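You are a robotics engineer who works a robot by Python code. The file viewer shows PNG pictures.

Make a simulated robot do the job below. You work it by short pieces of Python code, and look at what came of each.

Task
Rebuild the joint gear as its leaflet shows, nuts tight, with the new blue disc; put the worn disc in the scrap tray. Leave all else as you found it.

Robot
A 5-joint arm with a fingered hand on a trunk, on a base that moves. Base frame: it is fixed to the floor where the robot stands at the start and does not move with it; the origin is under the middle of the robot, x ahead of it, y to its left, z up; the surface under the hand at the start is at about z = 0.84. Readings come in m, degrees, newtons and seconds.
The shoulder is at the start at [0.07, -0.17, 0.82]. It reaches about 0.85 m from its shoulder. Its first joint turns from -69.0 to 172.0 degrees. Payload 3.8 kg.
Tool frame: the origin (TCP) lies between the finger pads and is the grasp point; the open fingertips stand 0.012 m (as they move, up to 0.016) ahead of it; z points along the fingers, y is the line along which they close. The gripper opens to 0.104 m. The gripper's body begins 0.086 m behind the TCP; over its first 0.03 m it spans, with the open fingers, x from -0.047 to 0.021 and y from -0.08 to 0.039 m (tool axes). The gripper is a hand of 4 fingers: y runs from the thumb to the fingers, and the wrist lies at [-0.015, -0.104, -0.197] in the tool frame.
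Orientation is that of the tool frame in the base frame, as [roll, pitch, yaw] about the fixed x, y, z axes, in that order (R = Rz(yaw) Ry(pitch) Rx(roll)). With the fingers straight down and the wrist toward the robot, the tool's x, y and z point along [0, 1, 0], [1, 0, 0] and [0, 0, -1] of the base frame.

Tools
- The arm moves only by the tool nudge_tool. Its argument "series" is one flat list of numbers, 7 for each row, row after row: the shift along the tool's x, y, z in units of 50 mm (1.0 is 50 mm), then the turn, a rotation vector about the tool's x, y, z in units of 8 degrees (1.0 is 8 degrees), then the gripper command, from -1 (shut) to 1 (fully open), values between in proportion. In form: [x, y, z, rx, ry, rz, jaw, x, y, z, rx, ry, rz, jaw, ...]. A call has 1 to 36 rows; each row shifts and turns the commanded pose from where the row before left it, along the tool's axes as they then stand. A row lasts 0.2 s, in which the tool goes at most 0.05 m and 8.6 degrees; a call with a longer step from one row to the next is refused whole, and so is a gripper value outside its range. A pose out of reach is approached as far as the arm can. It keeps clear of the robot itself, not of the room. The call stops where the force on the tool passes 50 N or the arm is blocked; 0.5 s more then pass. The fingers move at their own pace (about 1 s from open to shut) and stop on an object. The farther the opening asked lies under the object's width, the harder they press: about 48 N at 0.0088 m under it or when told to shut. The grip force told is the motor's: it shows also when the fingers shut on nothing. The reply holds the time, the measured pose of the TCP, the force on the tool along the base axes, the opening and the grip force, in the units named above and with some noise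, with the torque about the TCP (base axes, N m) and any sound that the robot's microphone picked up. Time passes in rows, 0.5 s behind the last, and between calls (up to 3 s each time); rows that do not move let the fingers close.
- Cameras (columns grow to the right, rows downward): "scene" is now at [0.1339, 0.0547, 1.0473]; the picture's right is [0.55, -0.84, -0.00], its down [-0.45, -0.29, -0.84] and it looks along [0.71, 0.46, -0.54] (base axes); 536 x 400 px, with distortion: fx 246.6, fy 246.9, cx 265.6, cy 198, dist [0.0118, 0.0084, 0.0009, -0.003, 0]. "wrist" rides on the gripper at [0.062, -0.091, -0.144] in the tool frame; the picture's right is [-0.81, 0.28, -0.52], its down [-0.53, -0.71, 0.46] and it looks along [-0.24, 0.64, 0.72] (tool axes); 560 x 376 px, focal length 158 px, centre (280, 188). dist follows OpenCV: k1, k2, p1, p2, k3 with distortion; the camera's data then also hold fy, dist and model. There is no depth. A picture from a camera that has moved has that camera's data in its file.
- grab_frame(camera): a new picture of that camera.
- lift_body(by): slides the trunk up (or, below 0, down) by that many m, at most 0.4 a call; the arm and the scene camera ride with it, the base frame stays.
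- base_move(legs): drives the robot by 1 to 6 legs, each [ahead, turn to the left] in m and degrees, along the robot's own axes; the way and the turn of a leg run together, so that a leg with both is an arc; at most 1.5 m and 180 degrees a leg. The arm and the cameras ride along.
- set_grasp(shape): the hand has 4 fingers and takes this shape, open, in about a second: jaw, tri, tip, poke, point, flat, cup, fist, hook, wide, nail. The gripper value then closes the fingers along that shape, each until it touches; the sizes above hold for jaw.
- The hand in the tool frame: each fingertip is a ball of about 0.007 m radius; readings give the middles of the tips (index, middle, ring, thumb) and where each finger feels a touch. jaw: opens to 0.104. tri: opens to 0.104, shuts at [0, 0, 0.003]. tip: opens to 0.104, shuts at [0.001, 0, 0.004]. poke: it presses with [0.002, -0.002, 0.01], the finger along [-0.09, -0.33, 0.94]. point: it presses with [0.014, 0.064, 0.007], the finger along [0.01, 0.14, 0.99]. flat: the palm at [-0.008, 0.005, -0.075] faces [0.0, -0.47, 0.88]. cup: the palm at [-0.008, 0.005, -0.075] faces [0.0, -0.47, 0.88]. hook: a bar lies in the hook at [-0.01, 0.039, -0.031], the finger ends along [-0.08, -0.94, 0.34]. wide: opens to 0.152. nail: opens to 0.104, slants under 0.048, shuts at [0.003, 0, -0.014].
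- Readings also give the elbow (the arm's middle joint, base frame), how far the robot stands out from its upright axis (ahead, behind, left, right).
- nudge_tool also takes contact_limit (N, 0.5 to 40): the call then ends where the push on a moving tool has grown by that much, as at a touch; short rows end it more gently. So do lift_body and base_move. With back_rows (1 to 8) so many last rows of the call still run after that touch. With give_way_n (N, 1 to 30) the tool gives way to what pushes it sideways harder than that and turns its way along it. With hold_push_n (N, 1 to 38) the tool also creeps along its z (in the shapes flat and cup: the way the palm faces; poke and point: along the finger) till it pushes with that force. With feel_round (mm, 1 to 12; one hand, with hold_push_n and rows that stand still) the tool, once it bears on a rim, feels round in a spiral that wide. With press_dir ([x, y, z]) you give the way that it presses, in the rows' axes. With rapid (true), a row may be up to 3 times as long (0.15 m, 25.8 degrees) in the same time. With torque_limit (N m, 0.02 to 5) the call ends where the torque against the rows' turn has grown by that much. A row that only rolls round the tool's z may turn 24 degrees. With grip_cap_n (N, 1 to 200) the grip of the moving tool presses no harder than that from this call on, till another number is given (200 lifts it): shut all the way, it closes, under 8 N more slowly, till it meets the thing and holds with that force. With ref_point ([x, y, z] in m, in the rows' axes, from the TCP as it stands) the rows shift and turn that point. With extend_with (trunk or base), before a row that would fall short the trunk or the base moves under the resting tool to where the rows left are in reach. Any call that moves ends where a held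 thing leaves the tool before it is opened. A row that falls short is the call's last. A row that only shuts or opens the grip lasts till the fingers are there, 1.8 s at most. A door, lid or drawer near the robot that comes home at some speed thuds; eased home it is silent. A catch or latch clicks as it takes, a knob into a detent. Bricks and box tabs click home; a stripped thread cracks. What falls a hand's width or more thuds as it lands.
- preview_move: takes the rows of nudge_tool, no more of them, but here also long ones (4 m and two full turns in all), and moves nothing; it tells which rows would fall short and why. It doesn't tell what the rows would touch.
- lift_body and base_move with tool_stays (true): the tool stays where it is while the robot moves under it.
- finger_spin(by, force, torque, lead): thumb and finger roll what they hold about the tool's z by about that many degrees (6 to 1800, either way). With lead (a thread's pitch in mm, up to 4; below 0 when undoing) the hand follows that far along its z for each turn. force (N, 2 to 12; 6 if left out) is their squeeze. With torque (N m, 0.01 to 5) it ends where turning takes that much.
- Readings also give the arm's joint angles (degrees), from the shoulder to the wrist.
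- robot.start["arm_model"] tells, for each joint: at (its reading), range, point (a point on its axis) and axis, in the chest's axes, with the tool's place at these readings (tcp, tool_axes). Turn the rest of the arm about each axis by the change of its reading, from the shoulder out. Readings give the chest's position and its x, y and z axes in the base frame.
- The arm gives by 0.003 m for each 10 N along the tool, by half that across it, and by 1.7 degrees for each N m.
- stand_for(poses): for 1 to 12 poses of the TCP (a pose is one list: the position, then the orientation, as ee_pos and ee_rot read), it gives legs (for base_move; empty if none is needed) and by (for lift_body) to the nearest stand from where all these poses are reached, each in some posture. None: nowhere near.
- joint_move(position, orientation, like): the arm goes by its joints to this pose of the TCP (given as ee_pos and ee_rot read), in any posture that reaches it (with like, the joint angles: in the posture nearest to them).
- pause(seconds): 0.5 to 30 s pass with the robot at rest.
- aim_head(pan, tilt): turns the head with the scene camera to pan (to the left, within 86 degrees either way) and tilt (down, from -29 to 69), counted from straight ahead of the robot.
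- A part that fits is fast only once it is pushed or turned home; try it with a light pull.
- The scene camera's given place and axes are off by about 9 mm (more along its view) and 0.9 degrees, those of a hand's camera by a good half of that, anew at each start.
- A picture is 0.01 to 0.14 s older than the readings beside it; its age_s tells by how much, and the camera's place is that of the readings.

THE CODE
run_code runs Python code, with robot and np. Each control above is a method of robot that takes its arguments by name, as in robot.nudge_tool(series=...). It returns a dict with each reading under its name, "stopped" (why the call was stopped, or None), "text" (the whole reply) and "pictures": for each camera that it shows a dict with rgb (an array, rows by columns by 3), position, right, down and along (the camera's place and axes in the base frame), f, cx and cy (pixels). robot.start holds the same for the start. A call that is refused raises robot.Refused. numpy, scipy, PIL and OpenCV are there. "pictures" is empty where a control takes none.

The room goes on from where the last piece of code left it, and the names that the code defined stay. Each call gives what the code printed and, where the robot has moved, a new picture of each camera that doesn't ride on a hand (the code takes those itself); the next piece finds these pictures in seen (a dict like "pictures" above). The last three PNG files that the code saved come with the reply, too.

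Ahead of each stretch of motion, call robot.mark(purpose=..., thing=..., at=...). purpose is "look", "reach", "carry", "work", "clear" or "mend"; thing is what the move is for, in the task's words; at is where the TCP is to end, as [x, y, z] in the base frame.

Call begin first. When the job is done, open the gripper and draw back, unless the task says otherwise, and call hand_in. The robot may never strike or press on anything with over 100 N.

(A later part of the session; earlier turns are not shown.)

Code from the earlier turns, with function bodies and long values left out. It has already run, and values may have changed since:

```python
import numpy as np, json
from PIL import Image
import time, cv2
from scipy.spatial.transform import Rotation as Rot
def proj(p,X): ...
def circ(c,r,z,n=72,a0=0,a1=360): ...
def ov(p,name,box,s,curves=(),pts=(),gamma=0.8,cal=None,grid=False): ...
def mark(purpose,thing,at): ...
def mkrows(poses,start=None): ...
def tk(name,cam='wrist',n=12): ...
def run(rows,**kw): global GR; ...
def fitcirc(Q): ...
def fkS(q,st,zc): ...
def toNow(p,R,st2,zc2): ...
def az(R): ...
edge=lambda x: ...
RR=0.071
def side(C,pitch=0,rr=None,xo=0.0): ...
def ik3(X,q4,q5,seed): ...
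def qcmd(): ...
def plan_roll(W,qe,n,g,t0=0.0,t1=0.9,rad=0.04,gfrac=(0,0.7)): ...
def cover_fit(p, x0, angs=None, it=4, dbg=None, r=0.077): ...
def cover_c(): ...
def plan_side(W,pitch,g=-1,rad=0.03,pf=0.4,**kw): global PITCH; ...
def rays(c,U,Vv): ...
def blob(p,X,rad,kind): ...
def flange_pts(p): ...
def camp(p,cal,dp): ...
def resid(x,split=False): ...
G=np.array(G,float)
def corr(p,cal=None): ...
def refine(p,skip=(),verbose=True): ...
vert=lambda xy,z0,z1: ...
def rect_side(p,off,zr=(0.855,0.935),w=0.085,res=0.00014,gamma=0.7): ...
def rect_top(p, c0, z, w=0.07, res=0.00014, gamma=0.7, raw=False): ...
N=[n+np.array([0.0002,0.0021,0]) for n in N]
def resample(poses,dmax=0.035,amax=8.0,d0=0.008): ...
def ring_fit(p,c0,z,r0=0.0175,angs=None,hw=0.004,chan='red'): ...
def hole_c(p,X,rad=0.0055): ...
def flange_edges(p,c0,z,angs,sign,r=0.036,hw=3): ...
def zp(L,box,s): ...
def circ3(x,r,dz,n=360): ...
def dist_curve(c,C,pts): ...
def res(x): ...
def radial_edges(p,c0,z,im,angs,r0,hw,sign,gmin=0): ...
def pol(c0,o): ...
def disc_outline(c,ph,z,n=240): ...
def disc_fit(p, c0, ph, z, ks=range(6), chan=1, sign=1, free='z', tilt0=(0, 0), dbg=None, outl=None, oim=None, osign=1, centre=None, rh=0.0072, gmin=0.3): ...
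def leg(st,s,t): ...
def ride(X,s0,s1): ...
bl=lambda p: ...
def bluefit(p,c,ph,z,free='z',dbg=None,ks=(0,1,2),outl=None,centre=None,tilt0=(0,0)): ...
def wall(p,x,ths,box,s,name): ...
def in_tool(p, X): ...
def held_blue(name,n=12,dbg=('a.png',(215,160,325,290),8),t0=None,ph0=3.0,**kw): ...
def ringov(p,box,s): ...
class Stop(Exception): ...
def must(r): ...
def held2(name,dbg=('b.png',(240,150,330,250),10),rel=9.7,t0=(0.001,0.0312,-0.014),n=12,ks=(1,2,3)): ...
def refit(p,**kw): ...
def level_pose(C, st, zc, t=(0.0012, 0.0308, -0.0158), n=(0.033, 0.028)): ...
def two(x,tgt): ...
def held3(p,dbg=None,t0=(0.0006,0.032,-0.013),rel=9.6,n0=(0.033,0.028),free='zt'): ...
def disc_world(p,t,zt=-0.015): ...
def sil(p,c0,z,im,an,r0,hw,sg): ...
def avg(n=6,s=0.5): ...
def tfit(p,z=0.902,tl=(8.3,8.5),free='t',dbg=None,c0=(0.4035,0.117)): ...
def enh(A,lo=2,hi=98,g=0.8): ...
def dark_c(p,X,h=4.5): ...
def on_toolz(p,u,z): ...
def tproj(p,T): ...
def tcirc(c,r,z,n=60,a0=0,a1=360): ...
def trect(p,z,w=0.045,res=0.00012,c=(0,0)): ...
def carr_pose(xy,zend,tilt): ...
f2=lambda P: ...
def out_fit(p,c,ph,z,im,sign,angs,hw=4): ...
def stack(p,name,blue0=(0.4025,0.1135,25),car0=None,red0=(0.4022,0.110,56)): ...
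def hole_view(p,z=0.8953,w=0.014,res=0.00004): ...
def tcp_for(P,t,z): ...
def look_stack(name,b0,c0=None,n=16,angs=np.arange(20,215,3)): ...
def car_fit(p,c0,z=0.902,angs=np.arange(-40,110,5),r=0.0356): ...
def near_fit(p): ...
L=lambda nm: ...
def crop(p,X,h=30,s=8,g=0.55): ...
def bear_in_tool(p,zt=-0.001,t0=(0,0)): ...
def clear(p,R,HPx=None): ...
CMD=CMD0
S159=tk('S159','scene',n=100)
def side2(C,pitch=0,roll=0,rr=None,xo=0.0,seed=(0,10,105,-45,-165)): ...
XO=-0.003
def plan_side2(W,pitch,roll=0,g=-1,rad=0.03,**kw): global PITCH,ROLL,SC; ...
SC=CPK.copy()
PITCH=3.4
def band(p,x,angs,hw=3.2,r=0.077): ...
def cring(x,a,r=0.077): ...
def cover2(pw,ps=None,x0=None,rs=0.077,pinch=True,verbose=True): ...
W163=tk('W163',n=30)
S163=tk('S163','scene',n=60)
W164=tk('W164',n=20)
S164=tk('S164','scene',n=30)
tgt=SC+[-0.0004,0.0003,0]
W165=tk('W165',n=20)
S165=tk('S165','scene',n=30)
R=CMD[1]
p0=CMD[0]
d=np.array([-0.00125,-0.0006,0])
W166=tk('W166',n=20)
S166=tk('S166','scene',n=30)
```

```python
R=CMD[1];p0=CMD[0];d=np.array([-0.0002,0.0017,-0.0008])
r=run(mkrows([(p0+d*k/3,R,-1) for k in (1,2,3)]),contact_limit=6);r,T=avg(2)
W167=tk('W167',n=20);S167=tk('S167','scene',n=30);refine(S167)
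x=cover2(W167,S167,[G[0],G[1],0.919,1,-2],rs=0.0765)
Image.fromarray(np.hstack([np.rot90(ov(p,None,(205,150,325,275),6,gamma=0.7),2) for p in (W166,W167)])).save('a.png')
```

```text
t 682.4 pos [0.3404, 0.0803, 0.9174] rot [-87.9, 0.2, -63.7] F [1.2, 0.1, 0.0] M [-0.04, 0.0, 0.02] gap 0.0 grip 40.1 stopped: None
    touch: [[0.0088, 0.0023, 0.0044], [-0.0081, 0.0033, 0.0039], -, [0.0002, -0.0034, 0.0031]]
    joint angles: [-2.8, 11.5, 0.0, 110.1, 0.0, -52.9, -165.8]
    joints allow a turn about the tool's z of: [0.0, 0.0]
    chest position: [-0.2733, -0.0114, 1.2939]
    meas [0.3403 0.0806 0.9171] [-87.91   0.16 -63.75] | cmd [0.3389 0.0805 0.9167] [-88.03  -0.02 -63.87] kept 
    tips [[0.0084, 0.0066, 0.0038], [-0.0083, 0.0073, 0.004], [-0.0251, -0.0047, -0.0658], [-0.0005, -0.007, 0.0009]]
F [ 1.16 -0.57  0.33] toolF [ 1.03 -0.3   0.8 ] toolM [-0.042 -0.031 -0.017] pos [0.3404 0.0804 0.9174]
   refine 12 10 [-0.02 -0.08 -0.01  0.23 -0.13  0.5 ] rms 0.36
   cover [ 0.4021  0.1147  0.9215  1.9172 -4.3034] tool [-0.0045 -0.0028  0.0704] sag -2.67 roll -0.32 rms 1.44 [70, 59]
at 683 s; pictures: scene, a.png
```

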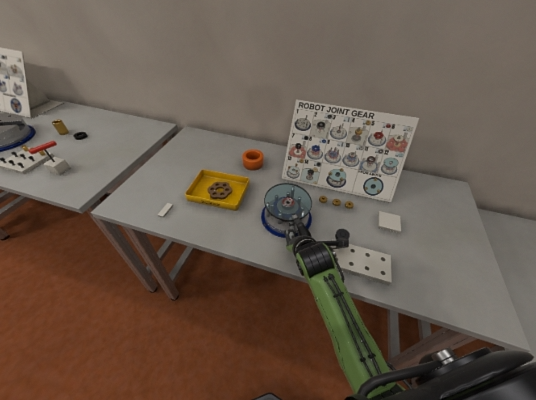

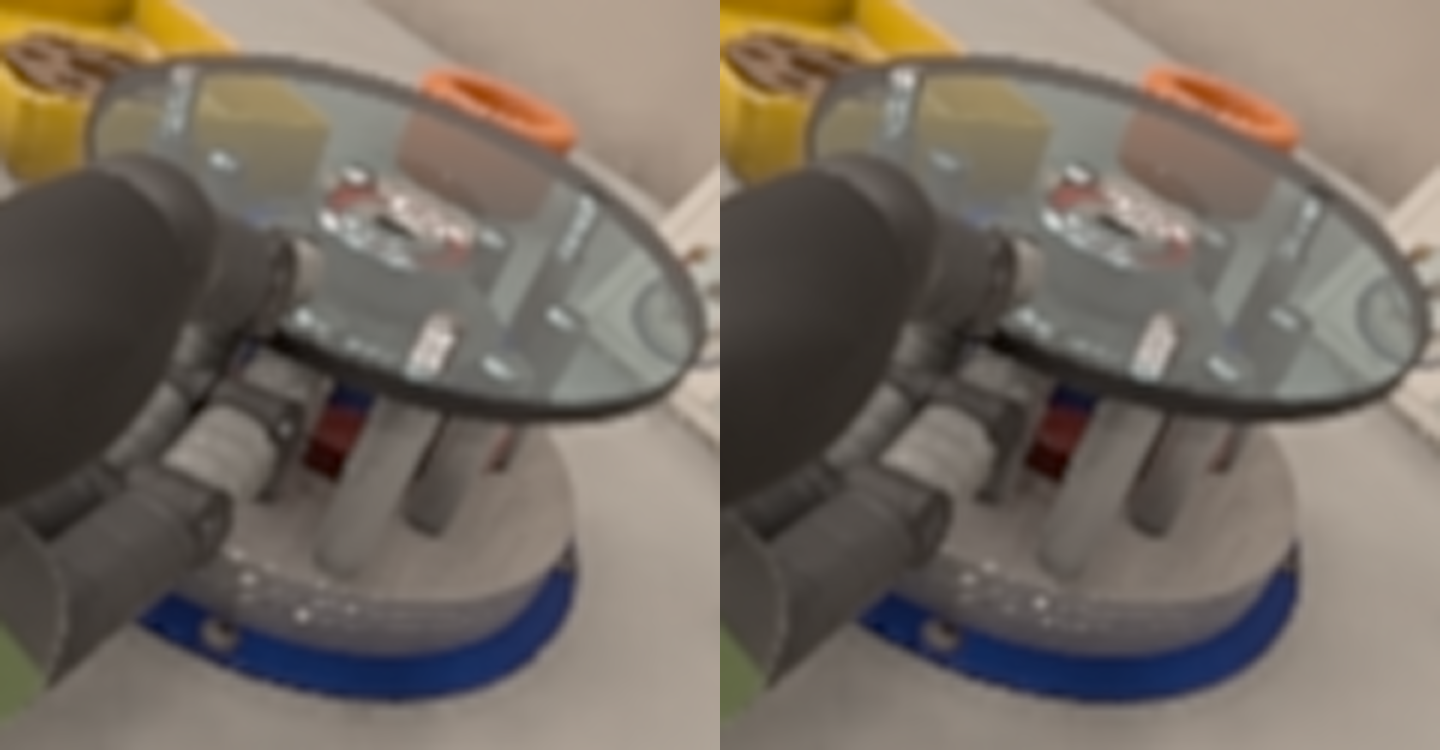

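```python
S167=tk('S167','scene',n=120);refine(S167)
ims=[]
for p in (S159,S163,S164,S167):
    if p is S159: refine(p,verbose=False)
    A=enh(rect_top(p,G,0.9175,w=0.04,res=0.00022,raw=True),1,99.5,1.0).copy();n=int(0.04/0.00022)
    for r_ in (0.0168,0.021): cv2.circle(A,(n,n),int(r_/0.00022),(0,255,0),1)
    cv2.circle(A,(n,n),2,(0,255,0),1);ims.append(A)
    try: print(ring_fit(p,G,0.9175,hw=0.007))
    except Exception as e: print('x')
Image.fromarray(np.hstack(ims)).save('a.png')
ims=[]
for p in (L('W63'),L('W64'),W163,W164,W166,W167):
    p.pop('dp',None)
    cur=[circ(G,0.0168,0.9175,40)]+[circ(n_[:2],0.004,0.928,14) for n_ in N]+[circ(N[2][:2],0.006,0.8645,14)]
    ims.append(np.rot90(ov(p,None,(215,170,305,268),6,curves=cur,gamma=0.7),2))
Image.fromarray(np.vstack([np.hstack(ims[:3]),np.hstack(ims[3:])])).save('b.png')
```

```text
refine 12 10 [-0.01 -0.09 -0.01  0.24 -0.13  0.48] rms 0.36
(array([0.3997, 0.113 , 0.0164]), np.float64(0.00011278274932078402), 9)
x
x
(array([0.4025, 0.1137, 0.0154]), np.float64(0.00025189791742332443), 7)
at 683 s; pictures: a.png, b.png
```

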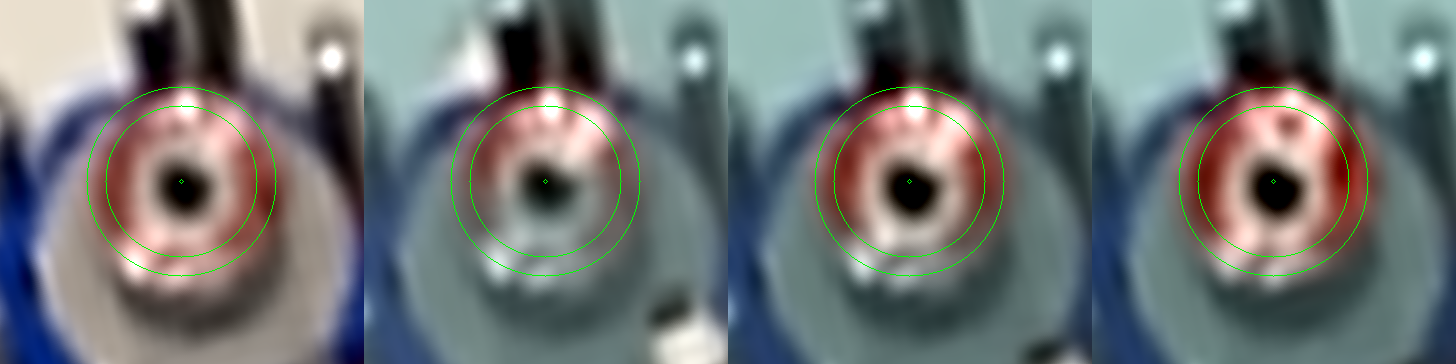

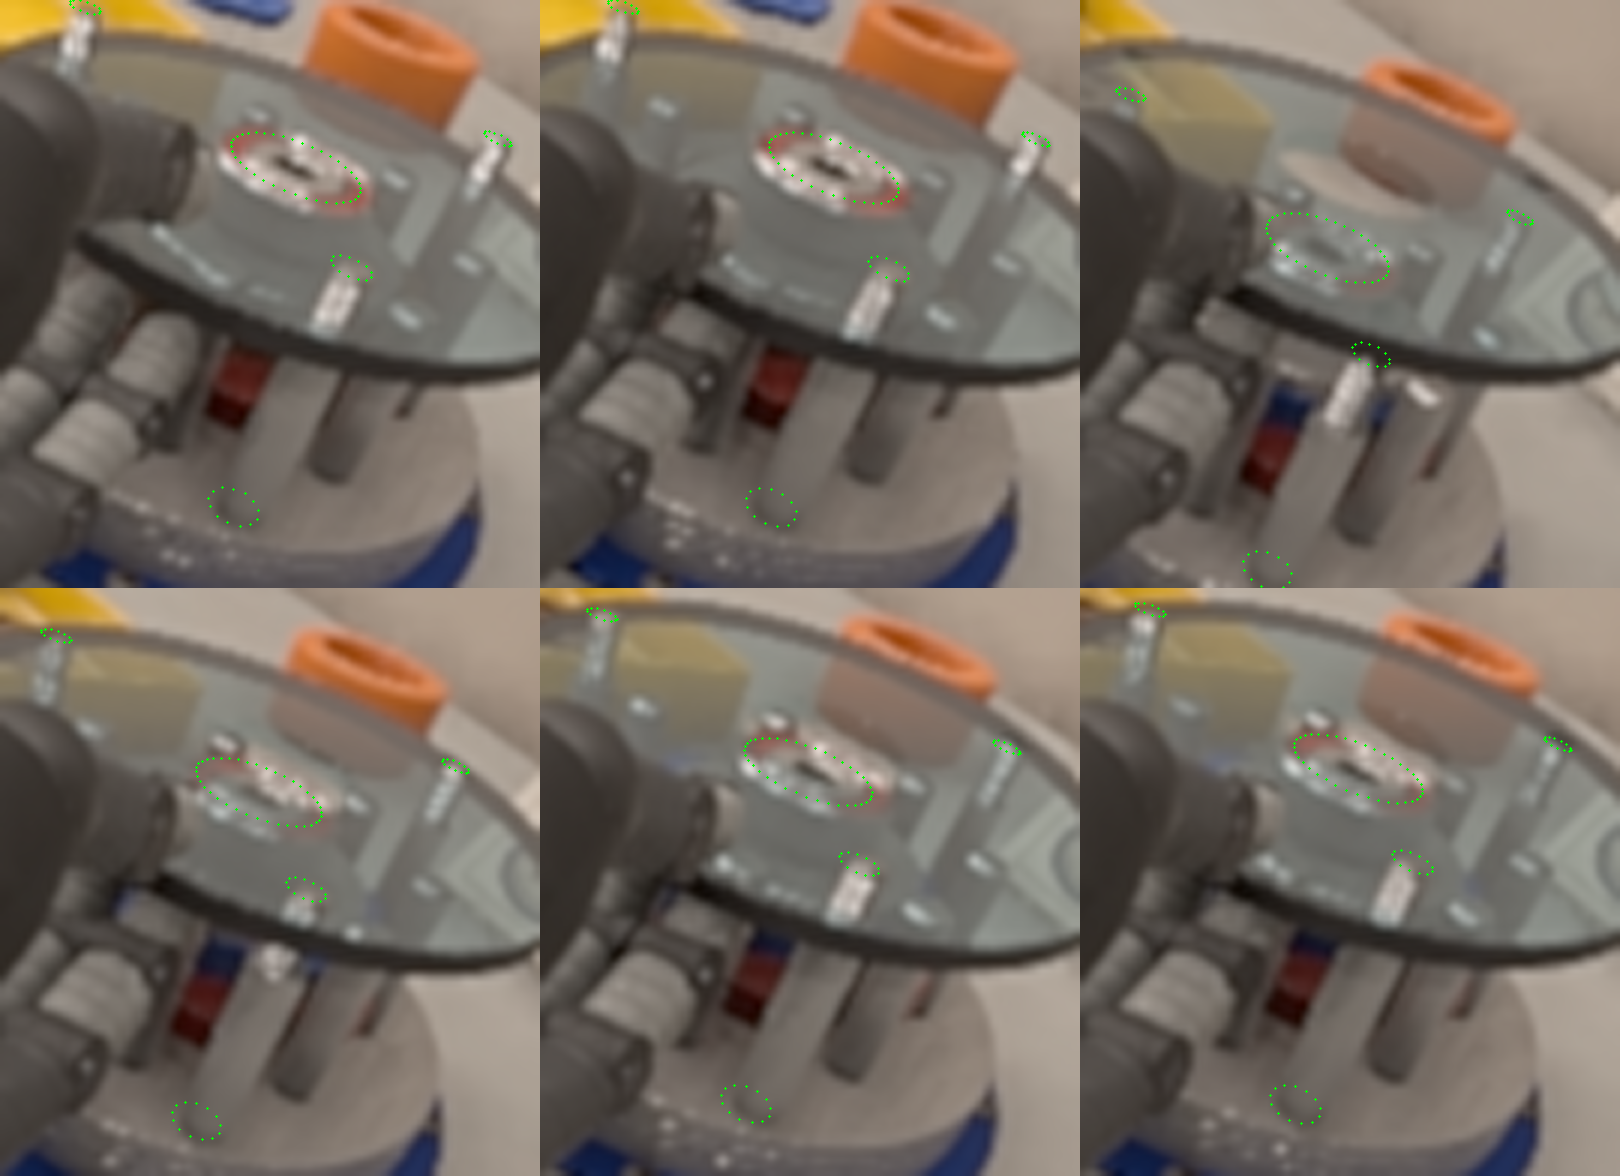

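```python
import inspect
pw=tk('W70','wrist',12); ps=tk('S70','scene',12)
from PIL import Image
Image.fromarray(np.clip(pw['rgb'],0,255).astype(np.uint8)).resize((1400,940),Image.BICUBIC).save('a.png')
Image.fromarray(np.clip(ps['rgb'],0,255).astype(np.uint8)).resize((1340,1000),Image.BICUBIC).save('b.png')
```

```text
at 683 s; pictures: a.png, b.png
```

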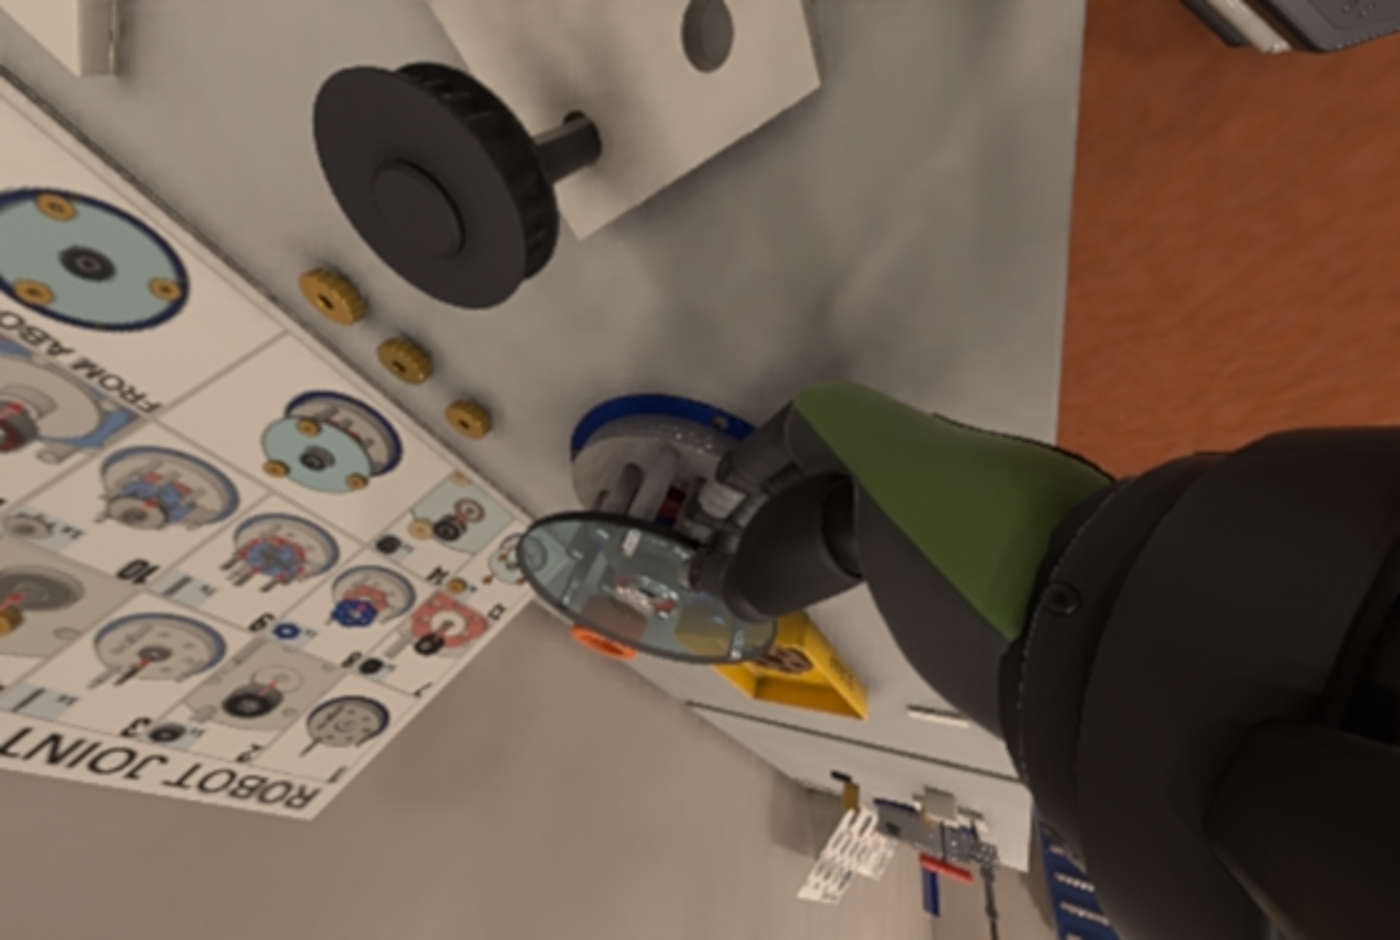

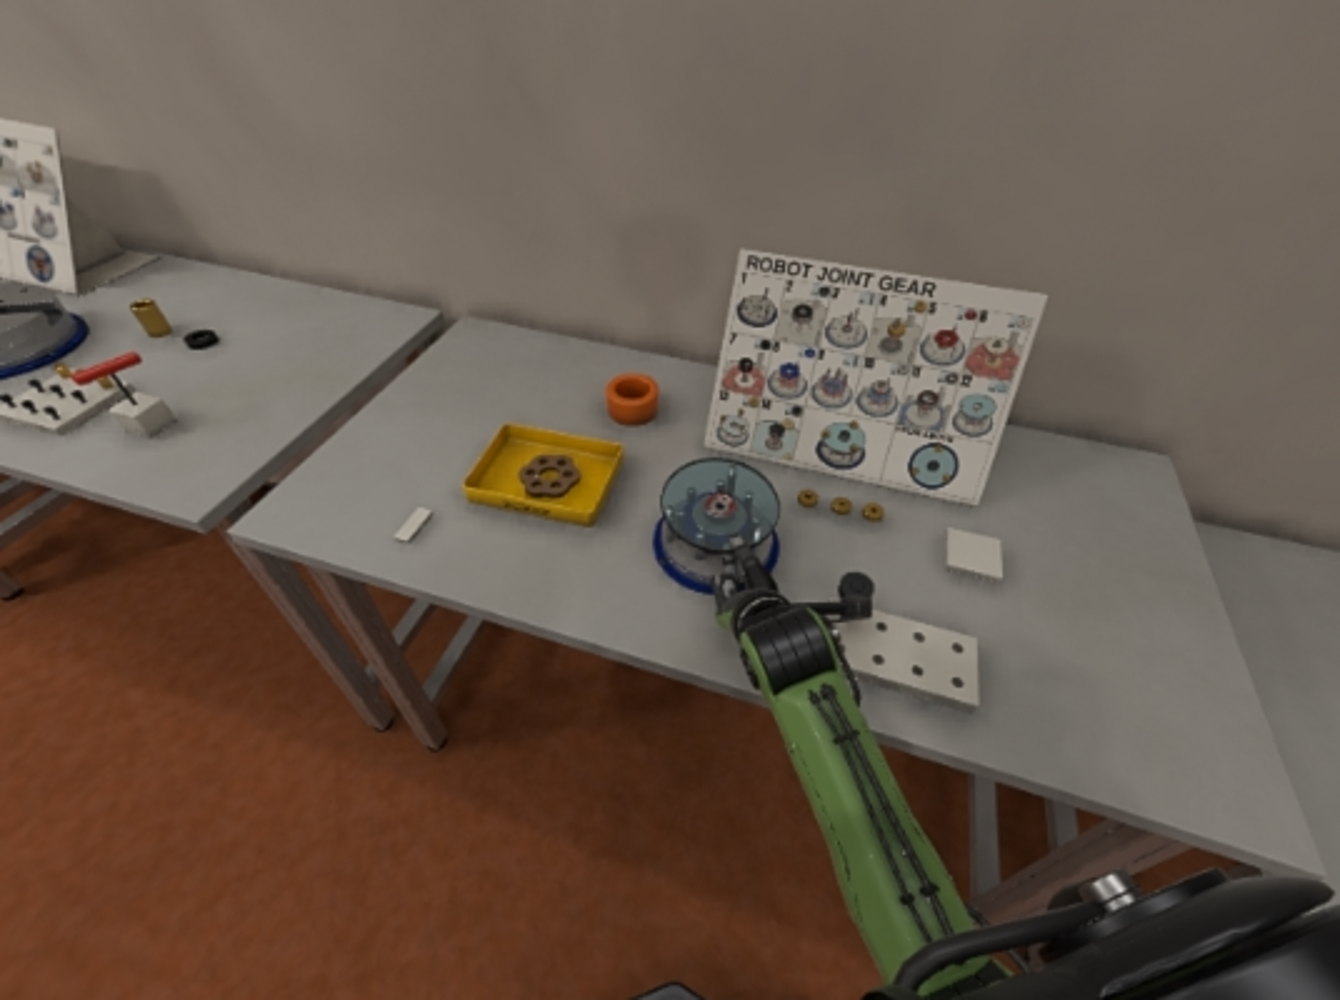

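```python
refine(pw);refine(ps)
x=cover2(pw,ps,[0.4024,0.1142,0.922,2,-4],rs=0.0765)
A=np.radians(np.arange(0,360,6))
def ringc(c,r,z): return np.c_[c[0]+r*np.cos(A),c[1]+r*np.sin(A),np.full(len(A),z)]
ov(ps,'a.png',(258,176,318,236),18,gamma=0.8)
u=proj(corr(pw),[[G[0],G[1],0.918]])[0];print(u)
ov(pw,'b.png',(200,195,320,275),11,gamma=0.7)
ov(L('W64'),'c.png',(200,195,320,275),11,gamma=0.7)
```

```text
refine 0 1 [ 0.02  0.12  0.08 -0.13  0.15 -0.19] rms 0.15
   refine 12 10 [-0.01 -0.09 -0.02  0.23 -0.14  0.49] rms 0.36
   cover [ 0.4018  0.1148  0.9217  1.9039 -4.3689] tool [-0.0046 -0.0028  0.0701] sag -2.72 roll -0.36 rms 1.39 [69, 59]
[257.8494 237.762 ]
at 683 s; pictures: a.png, b.png, c.png
```

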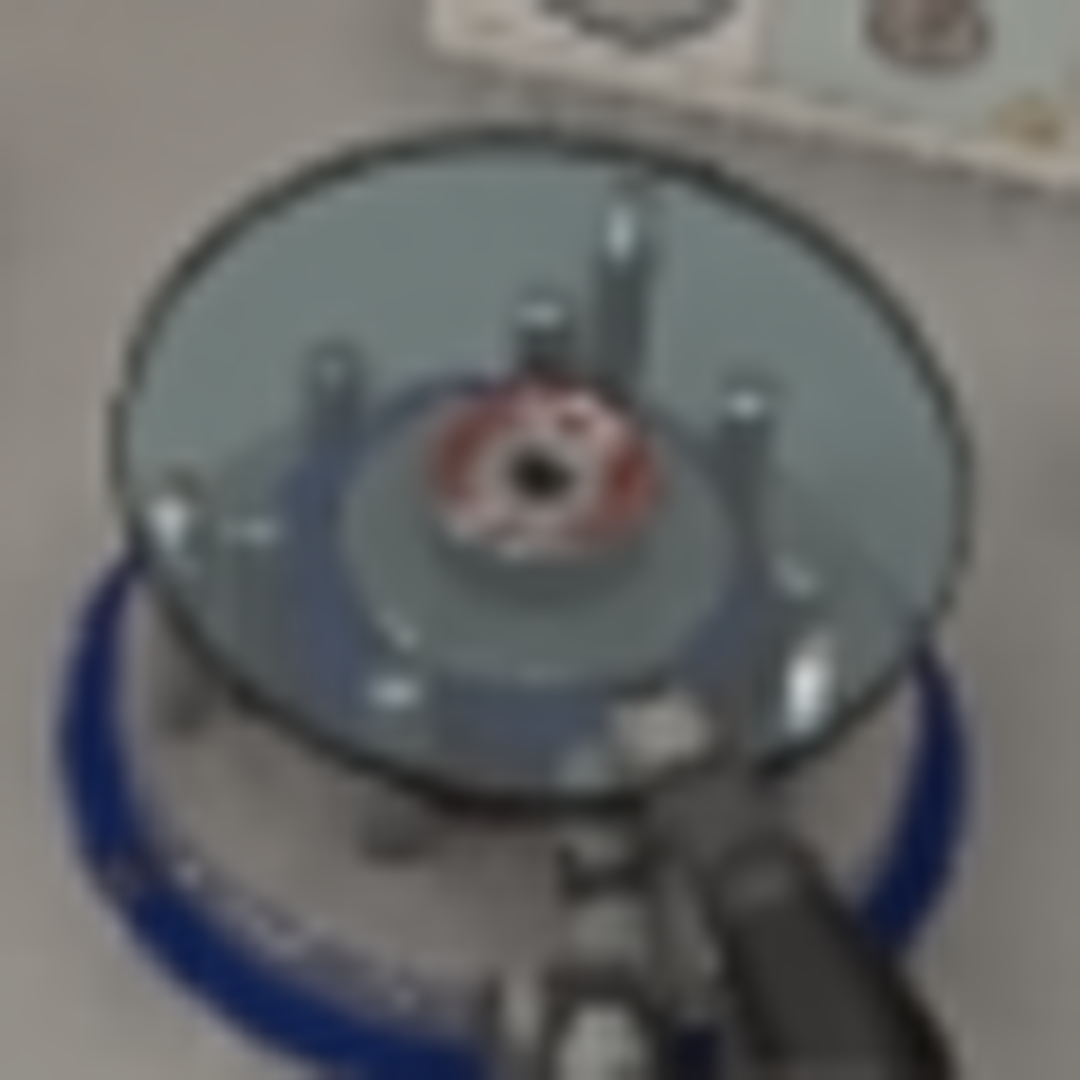

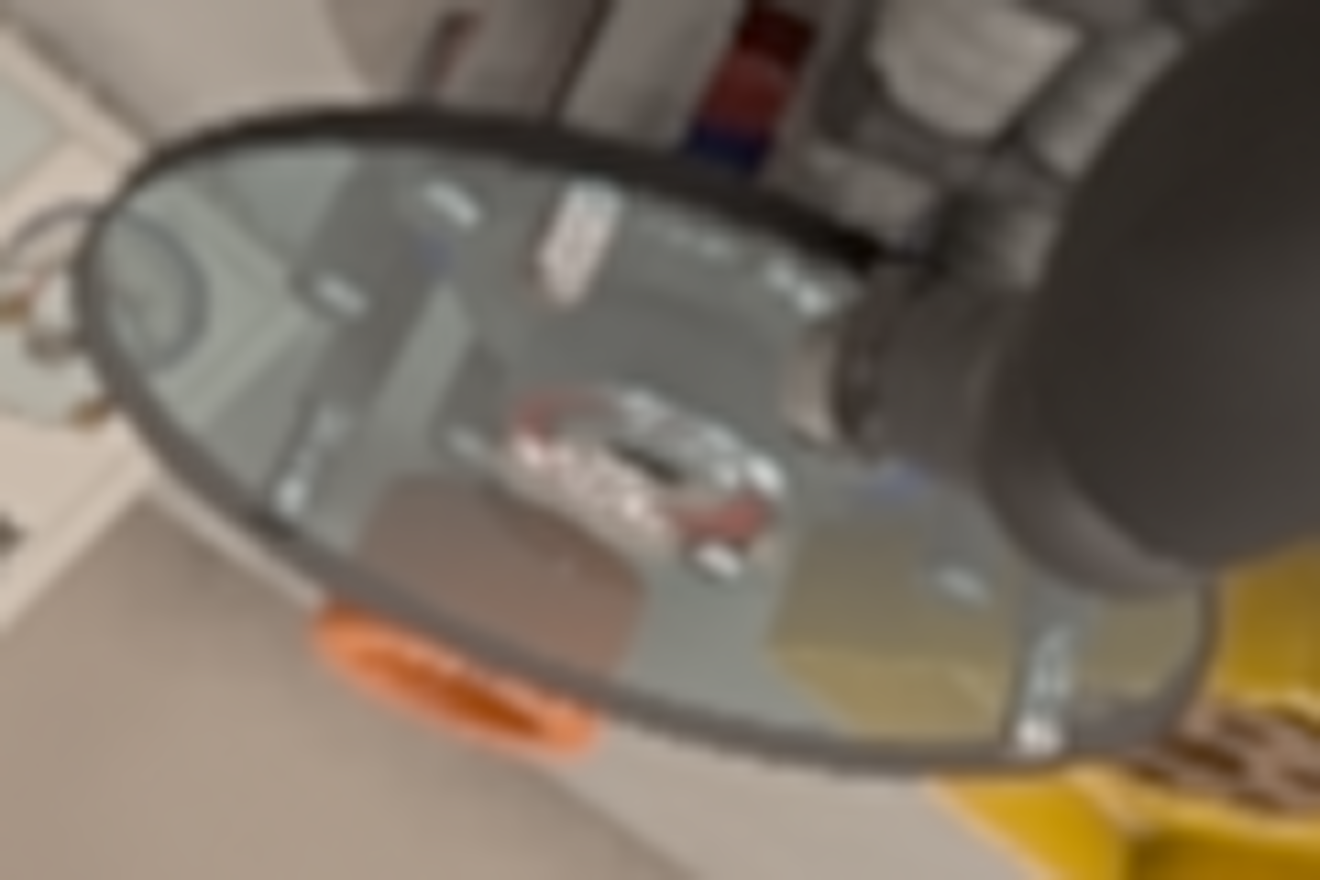

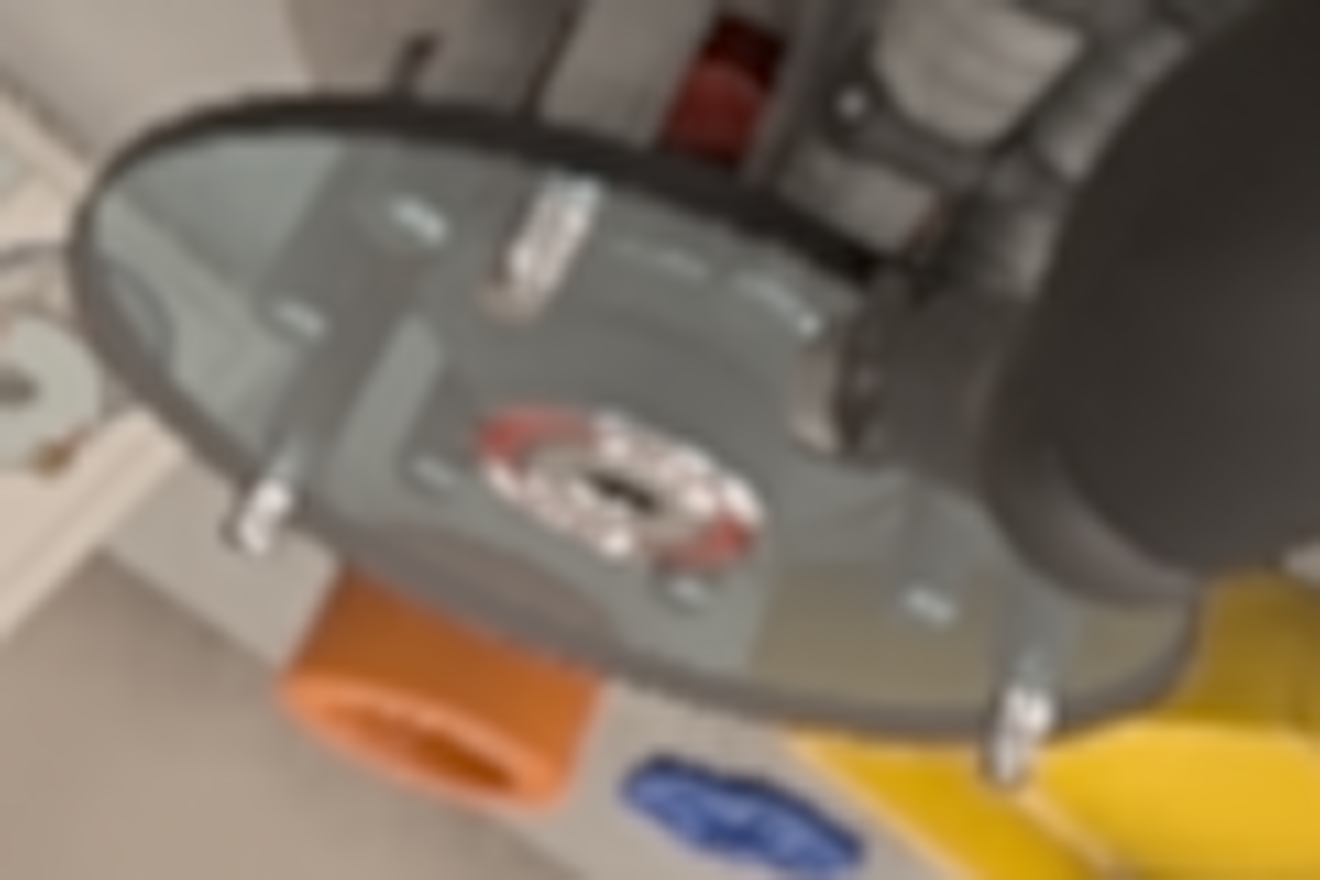

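```python
avg(6)
p,R=CMD;Rc=R@Rot.from_rotvec([-PITCH,0,0],degrees=True).as_matrix();C=p+Rc[:,2]*RR+Rc[:,0]*XO;print(np.round(C,4),np.round(Rc,3))
SC=C.copy()
u=np.array([np.cos(np.radians(26.1)),np.sin(np.radians(26.1)),0]);v=np.array([-u[1],u[0],0])
for pit in (1.9,-1.5):
    print(side2(C+[0,0,0.0045],pit,0,xo=XO))
```

```text
F [ 1.01 -0.86 -0.12] toolF [1.21 0.14 0.52] toolM [-0.019 -0.009 -0.009] pos [0.3404 0.0804 0.9174]
[0.4013 0.1144 0.9168] [[ 0.44   0.001  0.898]
 [-0.898  0.     0.44 ]
 [ 0.    -1.     0.001]]
(array([0.3389, 0.0805, 0.9213]), array([[ 0.4405,  0.0298,  0.8972],
       [-0.8977,  0.0146,  0.4403],
       [-0.    , -0.9995,  0.0332]]), array([  -2.6911,   11.6623,  110.8375,  -54.044 , -165.7074]), np.float64(26.138034993610887))
(array([0.3383, 0.0815, 0.9213]), array([[ 0.4255, -0.0237,  0.9047],
       [-0.905 , -0.0111,  0.4253],
       [-0.    , -0.9997, -0.0262]]), array([  -1.0204,   11.0454,  111.6072,  -59.9355, -165.8272]), np.float64(25.181925731076262))
at 686 s; pictures: scene
```

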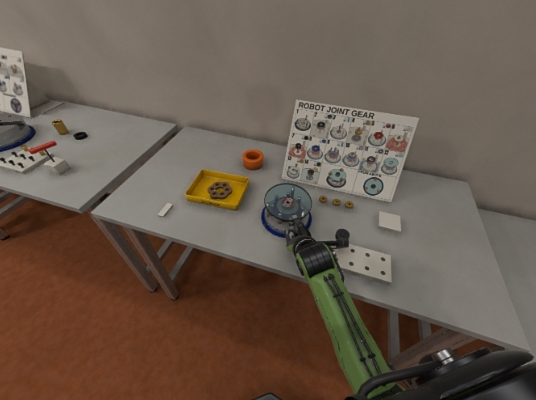

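```python
def side3(T,pitch,roll=0):
    p,R,q,a_=side2(np.array(T,float),pitch,roll,rr=0.0,xo=0.0);return p,R
def path3(K,g=-1):
    # K: list of (T,pitch,n)
    global T3,PITCH
    poses=[]
    for T,pit,n in K:
        T=np.array(T,float)
        for i in range(n):
            f=(i+1)/n;p,R=side3(T3+(T-T3)*f,PITCH+(pit-PITCH)*f);poses.append((p,R,g))
        T3=T;PITCH=pit
    return mkrows(poses)
T3=CMD[0].copy();T0=T3.copy()
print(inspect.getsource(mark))
mark('work','clear cover',T0+[0,0,0.002])
z=np.array([0,0,1.])
rows=path3([(T0+0.0045*z-0.0006*u-0.0006*v,-1.0,4),(T0+0.0035*z-0.0010*u-0.0020*v,-1.5,3),(T0+0.0025*z-0.0010*u-0.0008*v,-1.5,3)])
r=run(rows,contact_limit=8)
avg(3)
pw=tk('W71','wrist',12); ps=tk('S71','scene',12)
refine(pw);refine(ps)
x=cover2(pw,ps,[0.4024,0.1142,0.920,0,0],rs=0.0765)
ov(ps,'a.png',(258,176,318,236),18,gamma=0.8)
ov(pw,'b.png',(200,195,320,275),11,gamma=0.7);
```

```text
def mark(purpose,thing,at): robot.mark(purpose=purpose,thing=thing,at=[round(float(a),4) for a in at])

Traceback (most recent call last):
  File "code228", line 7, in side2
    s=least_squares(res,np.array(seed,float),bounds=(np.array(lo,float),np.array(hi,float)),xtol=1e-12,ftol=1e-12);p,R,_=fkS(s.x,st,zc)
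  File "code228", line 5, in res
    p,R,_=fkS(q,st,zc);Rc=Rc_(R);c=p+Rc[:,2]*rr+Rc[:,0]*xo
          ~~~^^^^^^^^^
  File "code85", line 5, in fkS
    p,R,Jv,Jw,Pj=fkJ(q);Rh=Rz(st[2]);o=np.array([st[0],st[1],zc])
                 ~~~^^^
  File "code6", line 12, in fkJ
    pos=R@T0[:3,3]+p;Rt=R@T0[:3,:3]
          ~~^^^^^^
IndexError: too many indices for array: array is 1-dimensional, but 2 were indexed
at 686 s; pictures: none, as the robot has not moved
```

```python
import linecache
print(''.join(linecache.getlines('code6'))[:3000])
print(robot.start['arm_model'])
import types
names={'u','v','z','A','x','p','R','C','T0','T3','Rc','f','pit','pw','ps','rows'}
import dis
for k,fn in list(globals().items()):
    if isinstance(fn,types.FunctionType) and fn.__code__.co_filename.startswith('code'):
        def gl(co):
            s={i.argval for i in dis.get_instructions(co) if i.opname=='LOAD_GLOBAL'}
            for c in co.co_consts:
                if isinstance(c,types.CodeType): s|=gl(c)
            return s
        w=gl(fn.__code__)&names
        if w: print(k,w)
```

```text
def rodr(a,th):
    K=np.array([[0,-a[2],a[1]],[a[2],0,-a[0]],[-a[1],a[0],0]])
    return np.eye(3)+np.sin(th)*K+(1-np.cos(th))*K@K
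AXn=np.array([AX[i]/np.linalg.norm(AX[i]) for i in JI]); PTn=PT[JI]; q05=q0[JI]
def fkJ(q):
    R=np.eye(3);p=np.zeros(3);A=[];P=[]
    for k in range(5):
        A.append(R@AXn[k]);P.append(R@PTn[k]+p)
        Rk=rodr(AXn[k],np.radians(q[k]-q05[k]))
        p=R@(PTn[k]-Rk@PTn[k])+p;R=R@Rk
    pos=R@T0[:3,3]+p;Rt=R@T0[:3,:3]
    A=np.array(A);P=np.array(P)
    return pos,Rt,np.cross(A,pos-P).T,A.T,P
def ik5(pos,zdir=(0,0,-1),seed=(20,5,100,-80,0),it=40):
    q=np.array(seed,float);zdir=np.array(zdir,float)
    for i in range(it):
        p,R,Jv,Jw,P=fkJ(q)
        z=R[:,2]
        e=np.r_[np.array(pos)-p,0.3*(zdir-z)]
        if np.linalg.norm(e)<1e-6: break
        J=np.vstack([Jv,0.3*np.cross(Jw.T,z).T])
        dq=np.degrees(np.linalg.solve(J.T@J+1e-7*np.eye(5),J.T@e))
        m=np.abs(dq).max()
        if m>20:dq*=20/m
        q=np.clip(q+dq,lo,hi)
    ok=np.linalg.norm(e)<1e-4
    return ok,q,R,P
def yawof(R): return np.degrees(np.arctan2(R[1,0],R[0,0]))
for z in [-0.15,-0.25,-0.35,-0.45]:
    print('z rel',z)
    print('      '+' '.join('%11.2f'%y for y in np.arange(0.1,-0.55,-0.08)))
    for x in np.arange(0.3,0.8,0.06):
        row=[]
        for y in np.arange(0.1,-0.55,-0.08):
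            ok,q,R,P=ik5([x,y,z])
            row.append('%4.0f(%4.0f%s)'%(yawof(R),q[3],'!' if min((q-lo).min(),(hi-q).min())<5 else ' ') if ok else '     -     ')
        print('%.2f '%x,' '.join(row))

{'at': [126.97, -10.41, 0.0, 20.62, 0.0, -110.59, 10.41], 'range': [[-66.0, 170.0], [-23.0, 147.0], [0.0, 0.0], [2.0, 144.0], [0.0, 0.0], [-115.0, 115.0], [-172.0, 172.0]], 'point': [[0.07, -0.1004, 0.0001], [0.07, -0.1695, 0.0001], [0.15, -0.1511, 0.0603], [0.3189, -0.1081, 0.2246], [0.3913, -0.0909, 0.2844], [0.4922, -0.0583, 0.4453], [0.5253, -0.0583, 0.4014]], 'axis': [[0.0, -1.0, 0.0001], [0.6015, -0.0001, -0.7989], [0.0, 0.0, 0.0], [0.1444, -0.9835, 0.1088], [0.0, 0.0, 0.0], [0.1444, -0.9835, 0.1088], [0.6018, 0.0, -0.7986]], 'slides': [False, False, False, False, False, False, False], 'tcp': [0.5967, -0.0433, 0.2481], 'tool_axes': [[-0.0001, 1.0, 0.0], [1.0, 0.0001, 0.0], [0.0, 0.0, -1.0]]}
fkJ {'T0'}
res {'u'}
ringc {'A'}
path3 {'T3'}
at 686 s; pictures: none, as the robot has not moved
```

```python
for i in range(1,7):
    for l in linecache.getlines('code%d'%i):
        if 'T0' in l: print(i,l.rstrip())
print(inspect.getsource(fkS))
am=robot.start['arm_model']
T0=np.eye(4);T0[:3,3]=am['tcp'];T0[:3,:3]=np.array(am['tool_axes']).T
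print(side2(SC+[0,0,0.0045],1.9,0,xo=XO))
```

```text
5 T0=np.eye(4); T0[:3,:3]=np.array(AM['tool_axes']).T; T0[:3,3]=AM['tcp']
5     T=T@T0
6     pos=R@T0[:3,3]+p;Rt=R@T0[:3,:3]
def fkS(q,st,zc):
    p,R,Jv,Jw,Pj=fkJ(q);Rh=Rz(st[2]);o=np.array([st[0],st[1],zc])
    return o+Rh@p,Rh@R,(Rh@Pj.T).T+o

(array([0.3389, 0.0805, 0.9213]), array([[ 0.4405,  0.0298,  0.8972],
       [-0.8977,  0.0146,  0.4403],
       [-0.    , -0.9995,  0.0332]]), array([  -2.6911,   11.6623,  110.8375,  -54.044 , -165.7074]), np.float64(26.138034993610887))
at 686 s; pictures: none, as the robot has not moved
```

```python
UA=np.array([np.cos(np.radians(26.1)),np.sin(np.radians(26.1)),0]);VA=np.array([-UA[1],UA[0],0]);ZA=np.array([0,0,1.])
T3=CMD[0].copy();TS=T3.copy();PITCH=1.9
mark('work','clear cover',TS+[0,0,0.002])
rows=path3([(TS+0.0045*ZA-0.0006*UA-0.0006*VA,-1.0,4),(TS+0.0035*ZA-0.0010*UA-0.0020*VA,-1.5,3),(TS+0.0025*ZA-0.0010*UA-0.0008*VA,-1.5,3)])
r=run(rows,contact_limit=8)
avg(3)
pw=tk('W71','wrist',12); ps=tk('S71','scene',12)
refine(pw);refine(ps)
x=cover2(pw,ps,[0.4024,0.1142,0.920,0,0],rs=0.0765)
ov(ps,'a.png',(258,176,318,236),18,gamma=0.8)
ov(pw,'b.png',(200,195,320,275),11,gamma=0.7);
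```

```text
t 688.6 pos [0.3395, 0.0786, 0.9203] rot [-91.2, 0.0, -64.8] F [2.6, 0.6, 1.2] M [0.0, 0.01, 0.03] gap 0.0001 grip 40.2 stopped: None
    touch: [[0.0085, 0.0028, 0.0037], [-0.0089, 0.0026, 0.0039], -, [-0.0006, -0.003, 0.0024]]
    joint angles: [-1.4, 11.3, 0.0, 111.5, 0.0, -59.2, -165.6]
    joints allow a turn about the tool's z of: [0.0, 0.0]
    chest position: [-0.273, -0.011, 1.2939]
    meas [0.3398 0.0787 0.9201] [-91.21   0.   -64.81] | cmd [0.3383 0.0793 0.9192] [-91.5    0.   -64.97] kept 
    tips [[0.0084, 0.0066, 0.0038], [-0.0094, 0.0075, 0.0042], [-0.0251, -0.0047, -0.0658], [-0.0005, -0.007, 0.0009]]
F [2.58 0.   0.58] toolF [ 1.09 -0.64  2.33] toolM [-0.019 -0.03  -0.018] pos [0.3397 0.0787 0.9197]
   refine 2 1 [-0.75  1.2  -0.22 -0.38 -0.78 -0.73] rms 1.1
   refine 12 10 [-0.04 -0.08 -0.03  0.32 -0.23  0.34] rms 0.34
   cover [ 0.4018  0.1143  0.9198 -1.001  -1.951 ] tool [-0.0063 -0.0026  0.0704] sag -2.50 roll -1.80 rms 1.38 [61, 59]
at 690 s; pictures: scene, a.png, b.png
```

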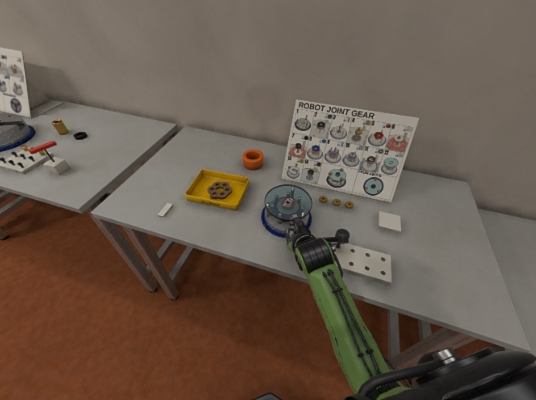

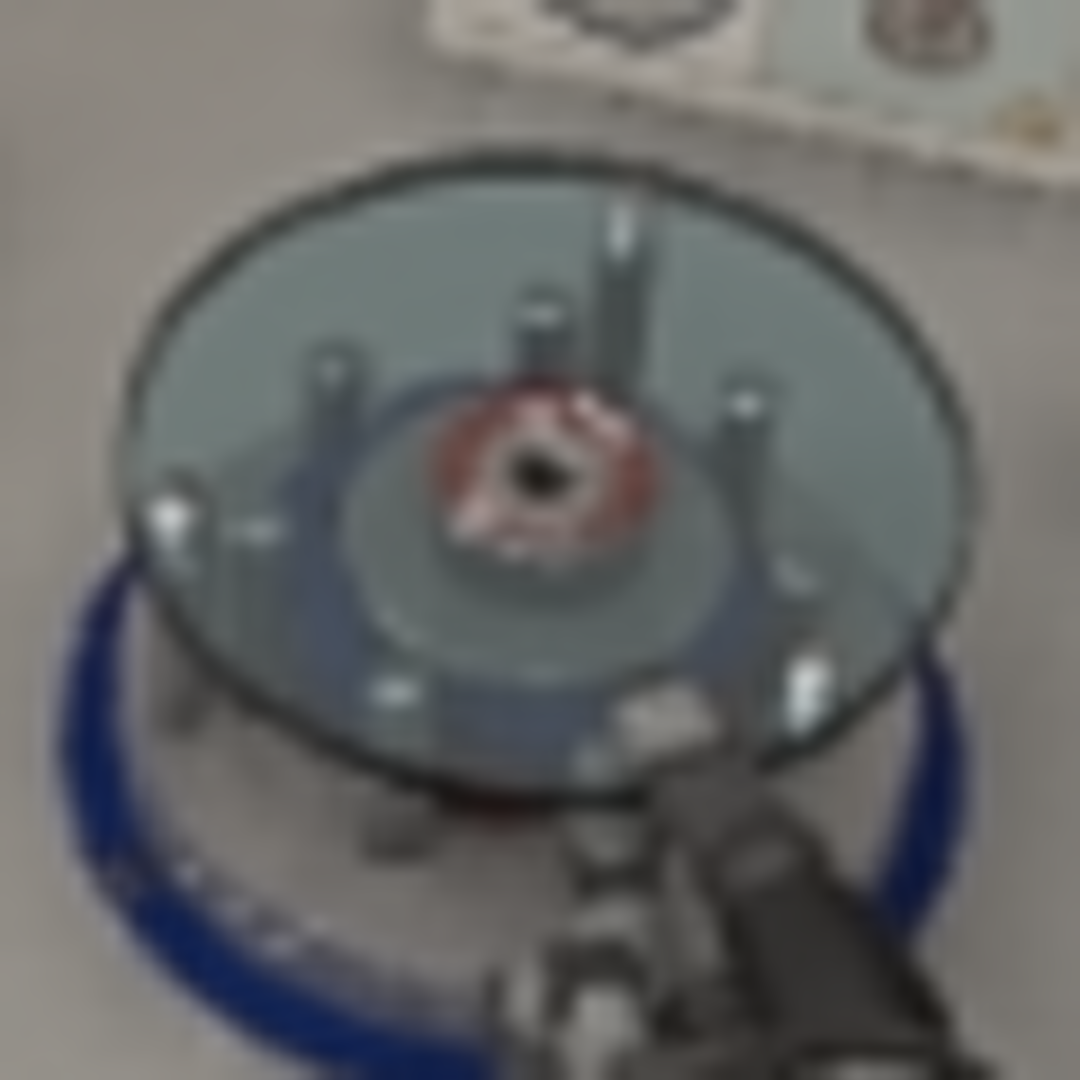

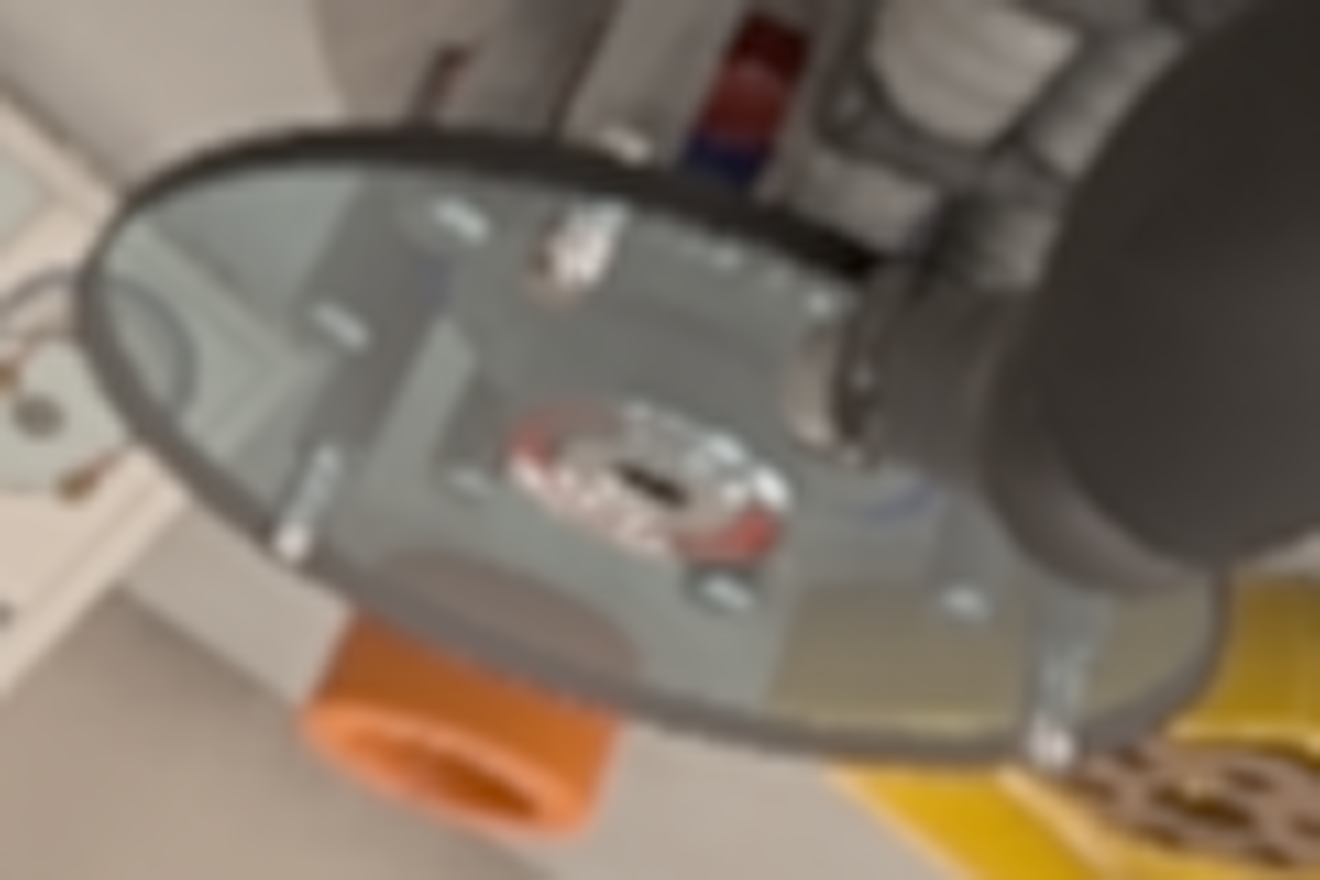

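```python
rows=path3([(TS+0.0022*ZA-0.0014*UA-0.0040*VA,-2.5,4),(TS+0.0015*ZA-0.0010*UA-0.0048*VA,-3.0,2)])
r=run(rows,contact_limit=8)
avg(3)
pw=tk('W72','wrist',12); ps=tk('S72','scene',12)
refine(pw);refine(ps)
x=cover2(pw,ps,[0.4024,0.1142,0.920,0,0],rs=0.0765)
ov(ps,'a.png',(258,176,318,236),18,gamma=0.8)
ov(pw,'b.png',(200,195,320,275),11,gamma=0.7);
```

```text
t 691.6 pos [0.3406, 0.0782, 0.9183] rot [-92.7, 0.3, -65.7] F [0.8, 5.7, -0.8] M [0.0, 0.05, 0.08] gap 0.0 grip 40.5 stopped: None
    touch: [[0.0093, 0.003, 0.0042], [-0.0087, 0.0031, 0.0043], -, [0.0007, -0.003, 0.0031]]
    joint angles: [-0.7, 11.3, 0.0, 111.5, 0.0, -61.3, -164.9]
    joints allow a turn about the tool's z of: [0.0, 0.0]
    chest position: [-0.271, -0.0105, 1.2935]
    meas [0.3412 0.0783 0.918 ] [-92.64   0.27 -65.66] | cmd [0.3401 0.0757 0.9182] [-93.     0.   -65.92] kept 
    tips [[0.009, 0.0061, 0.0036], [-0.0086, 0.0072, 0.0053], [-0.0251, -0.0047, -0.0658], [0.0, -0.0077, 0.0037]]
F [ 0.63  6.22 -0.86] toolF [-5.42  0.69  3.15] toolM [-0.048 -0.089  0.043] pos [0.3407 0.0782 0.9183]
   refine 1 4 [-0.49 -0.02  0.16  0.19 -0.15 -1.13] rms 0.96
   refine 12 10 [-0.1  -0.07  0.03  0.18 -0.23  0.45] rms 0.39
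   cover [ 0.4022  0.1141  0.9158 -1.6161  0.4061] tool [-0.0082 -0.0014  0.0713] sag -1.58 roll -1.56 rms 1.18 [58, 59]
at 693 s; pictures: scene, a.png, b.png
```

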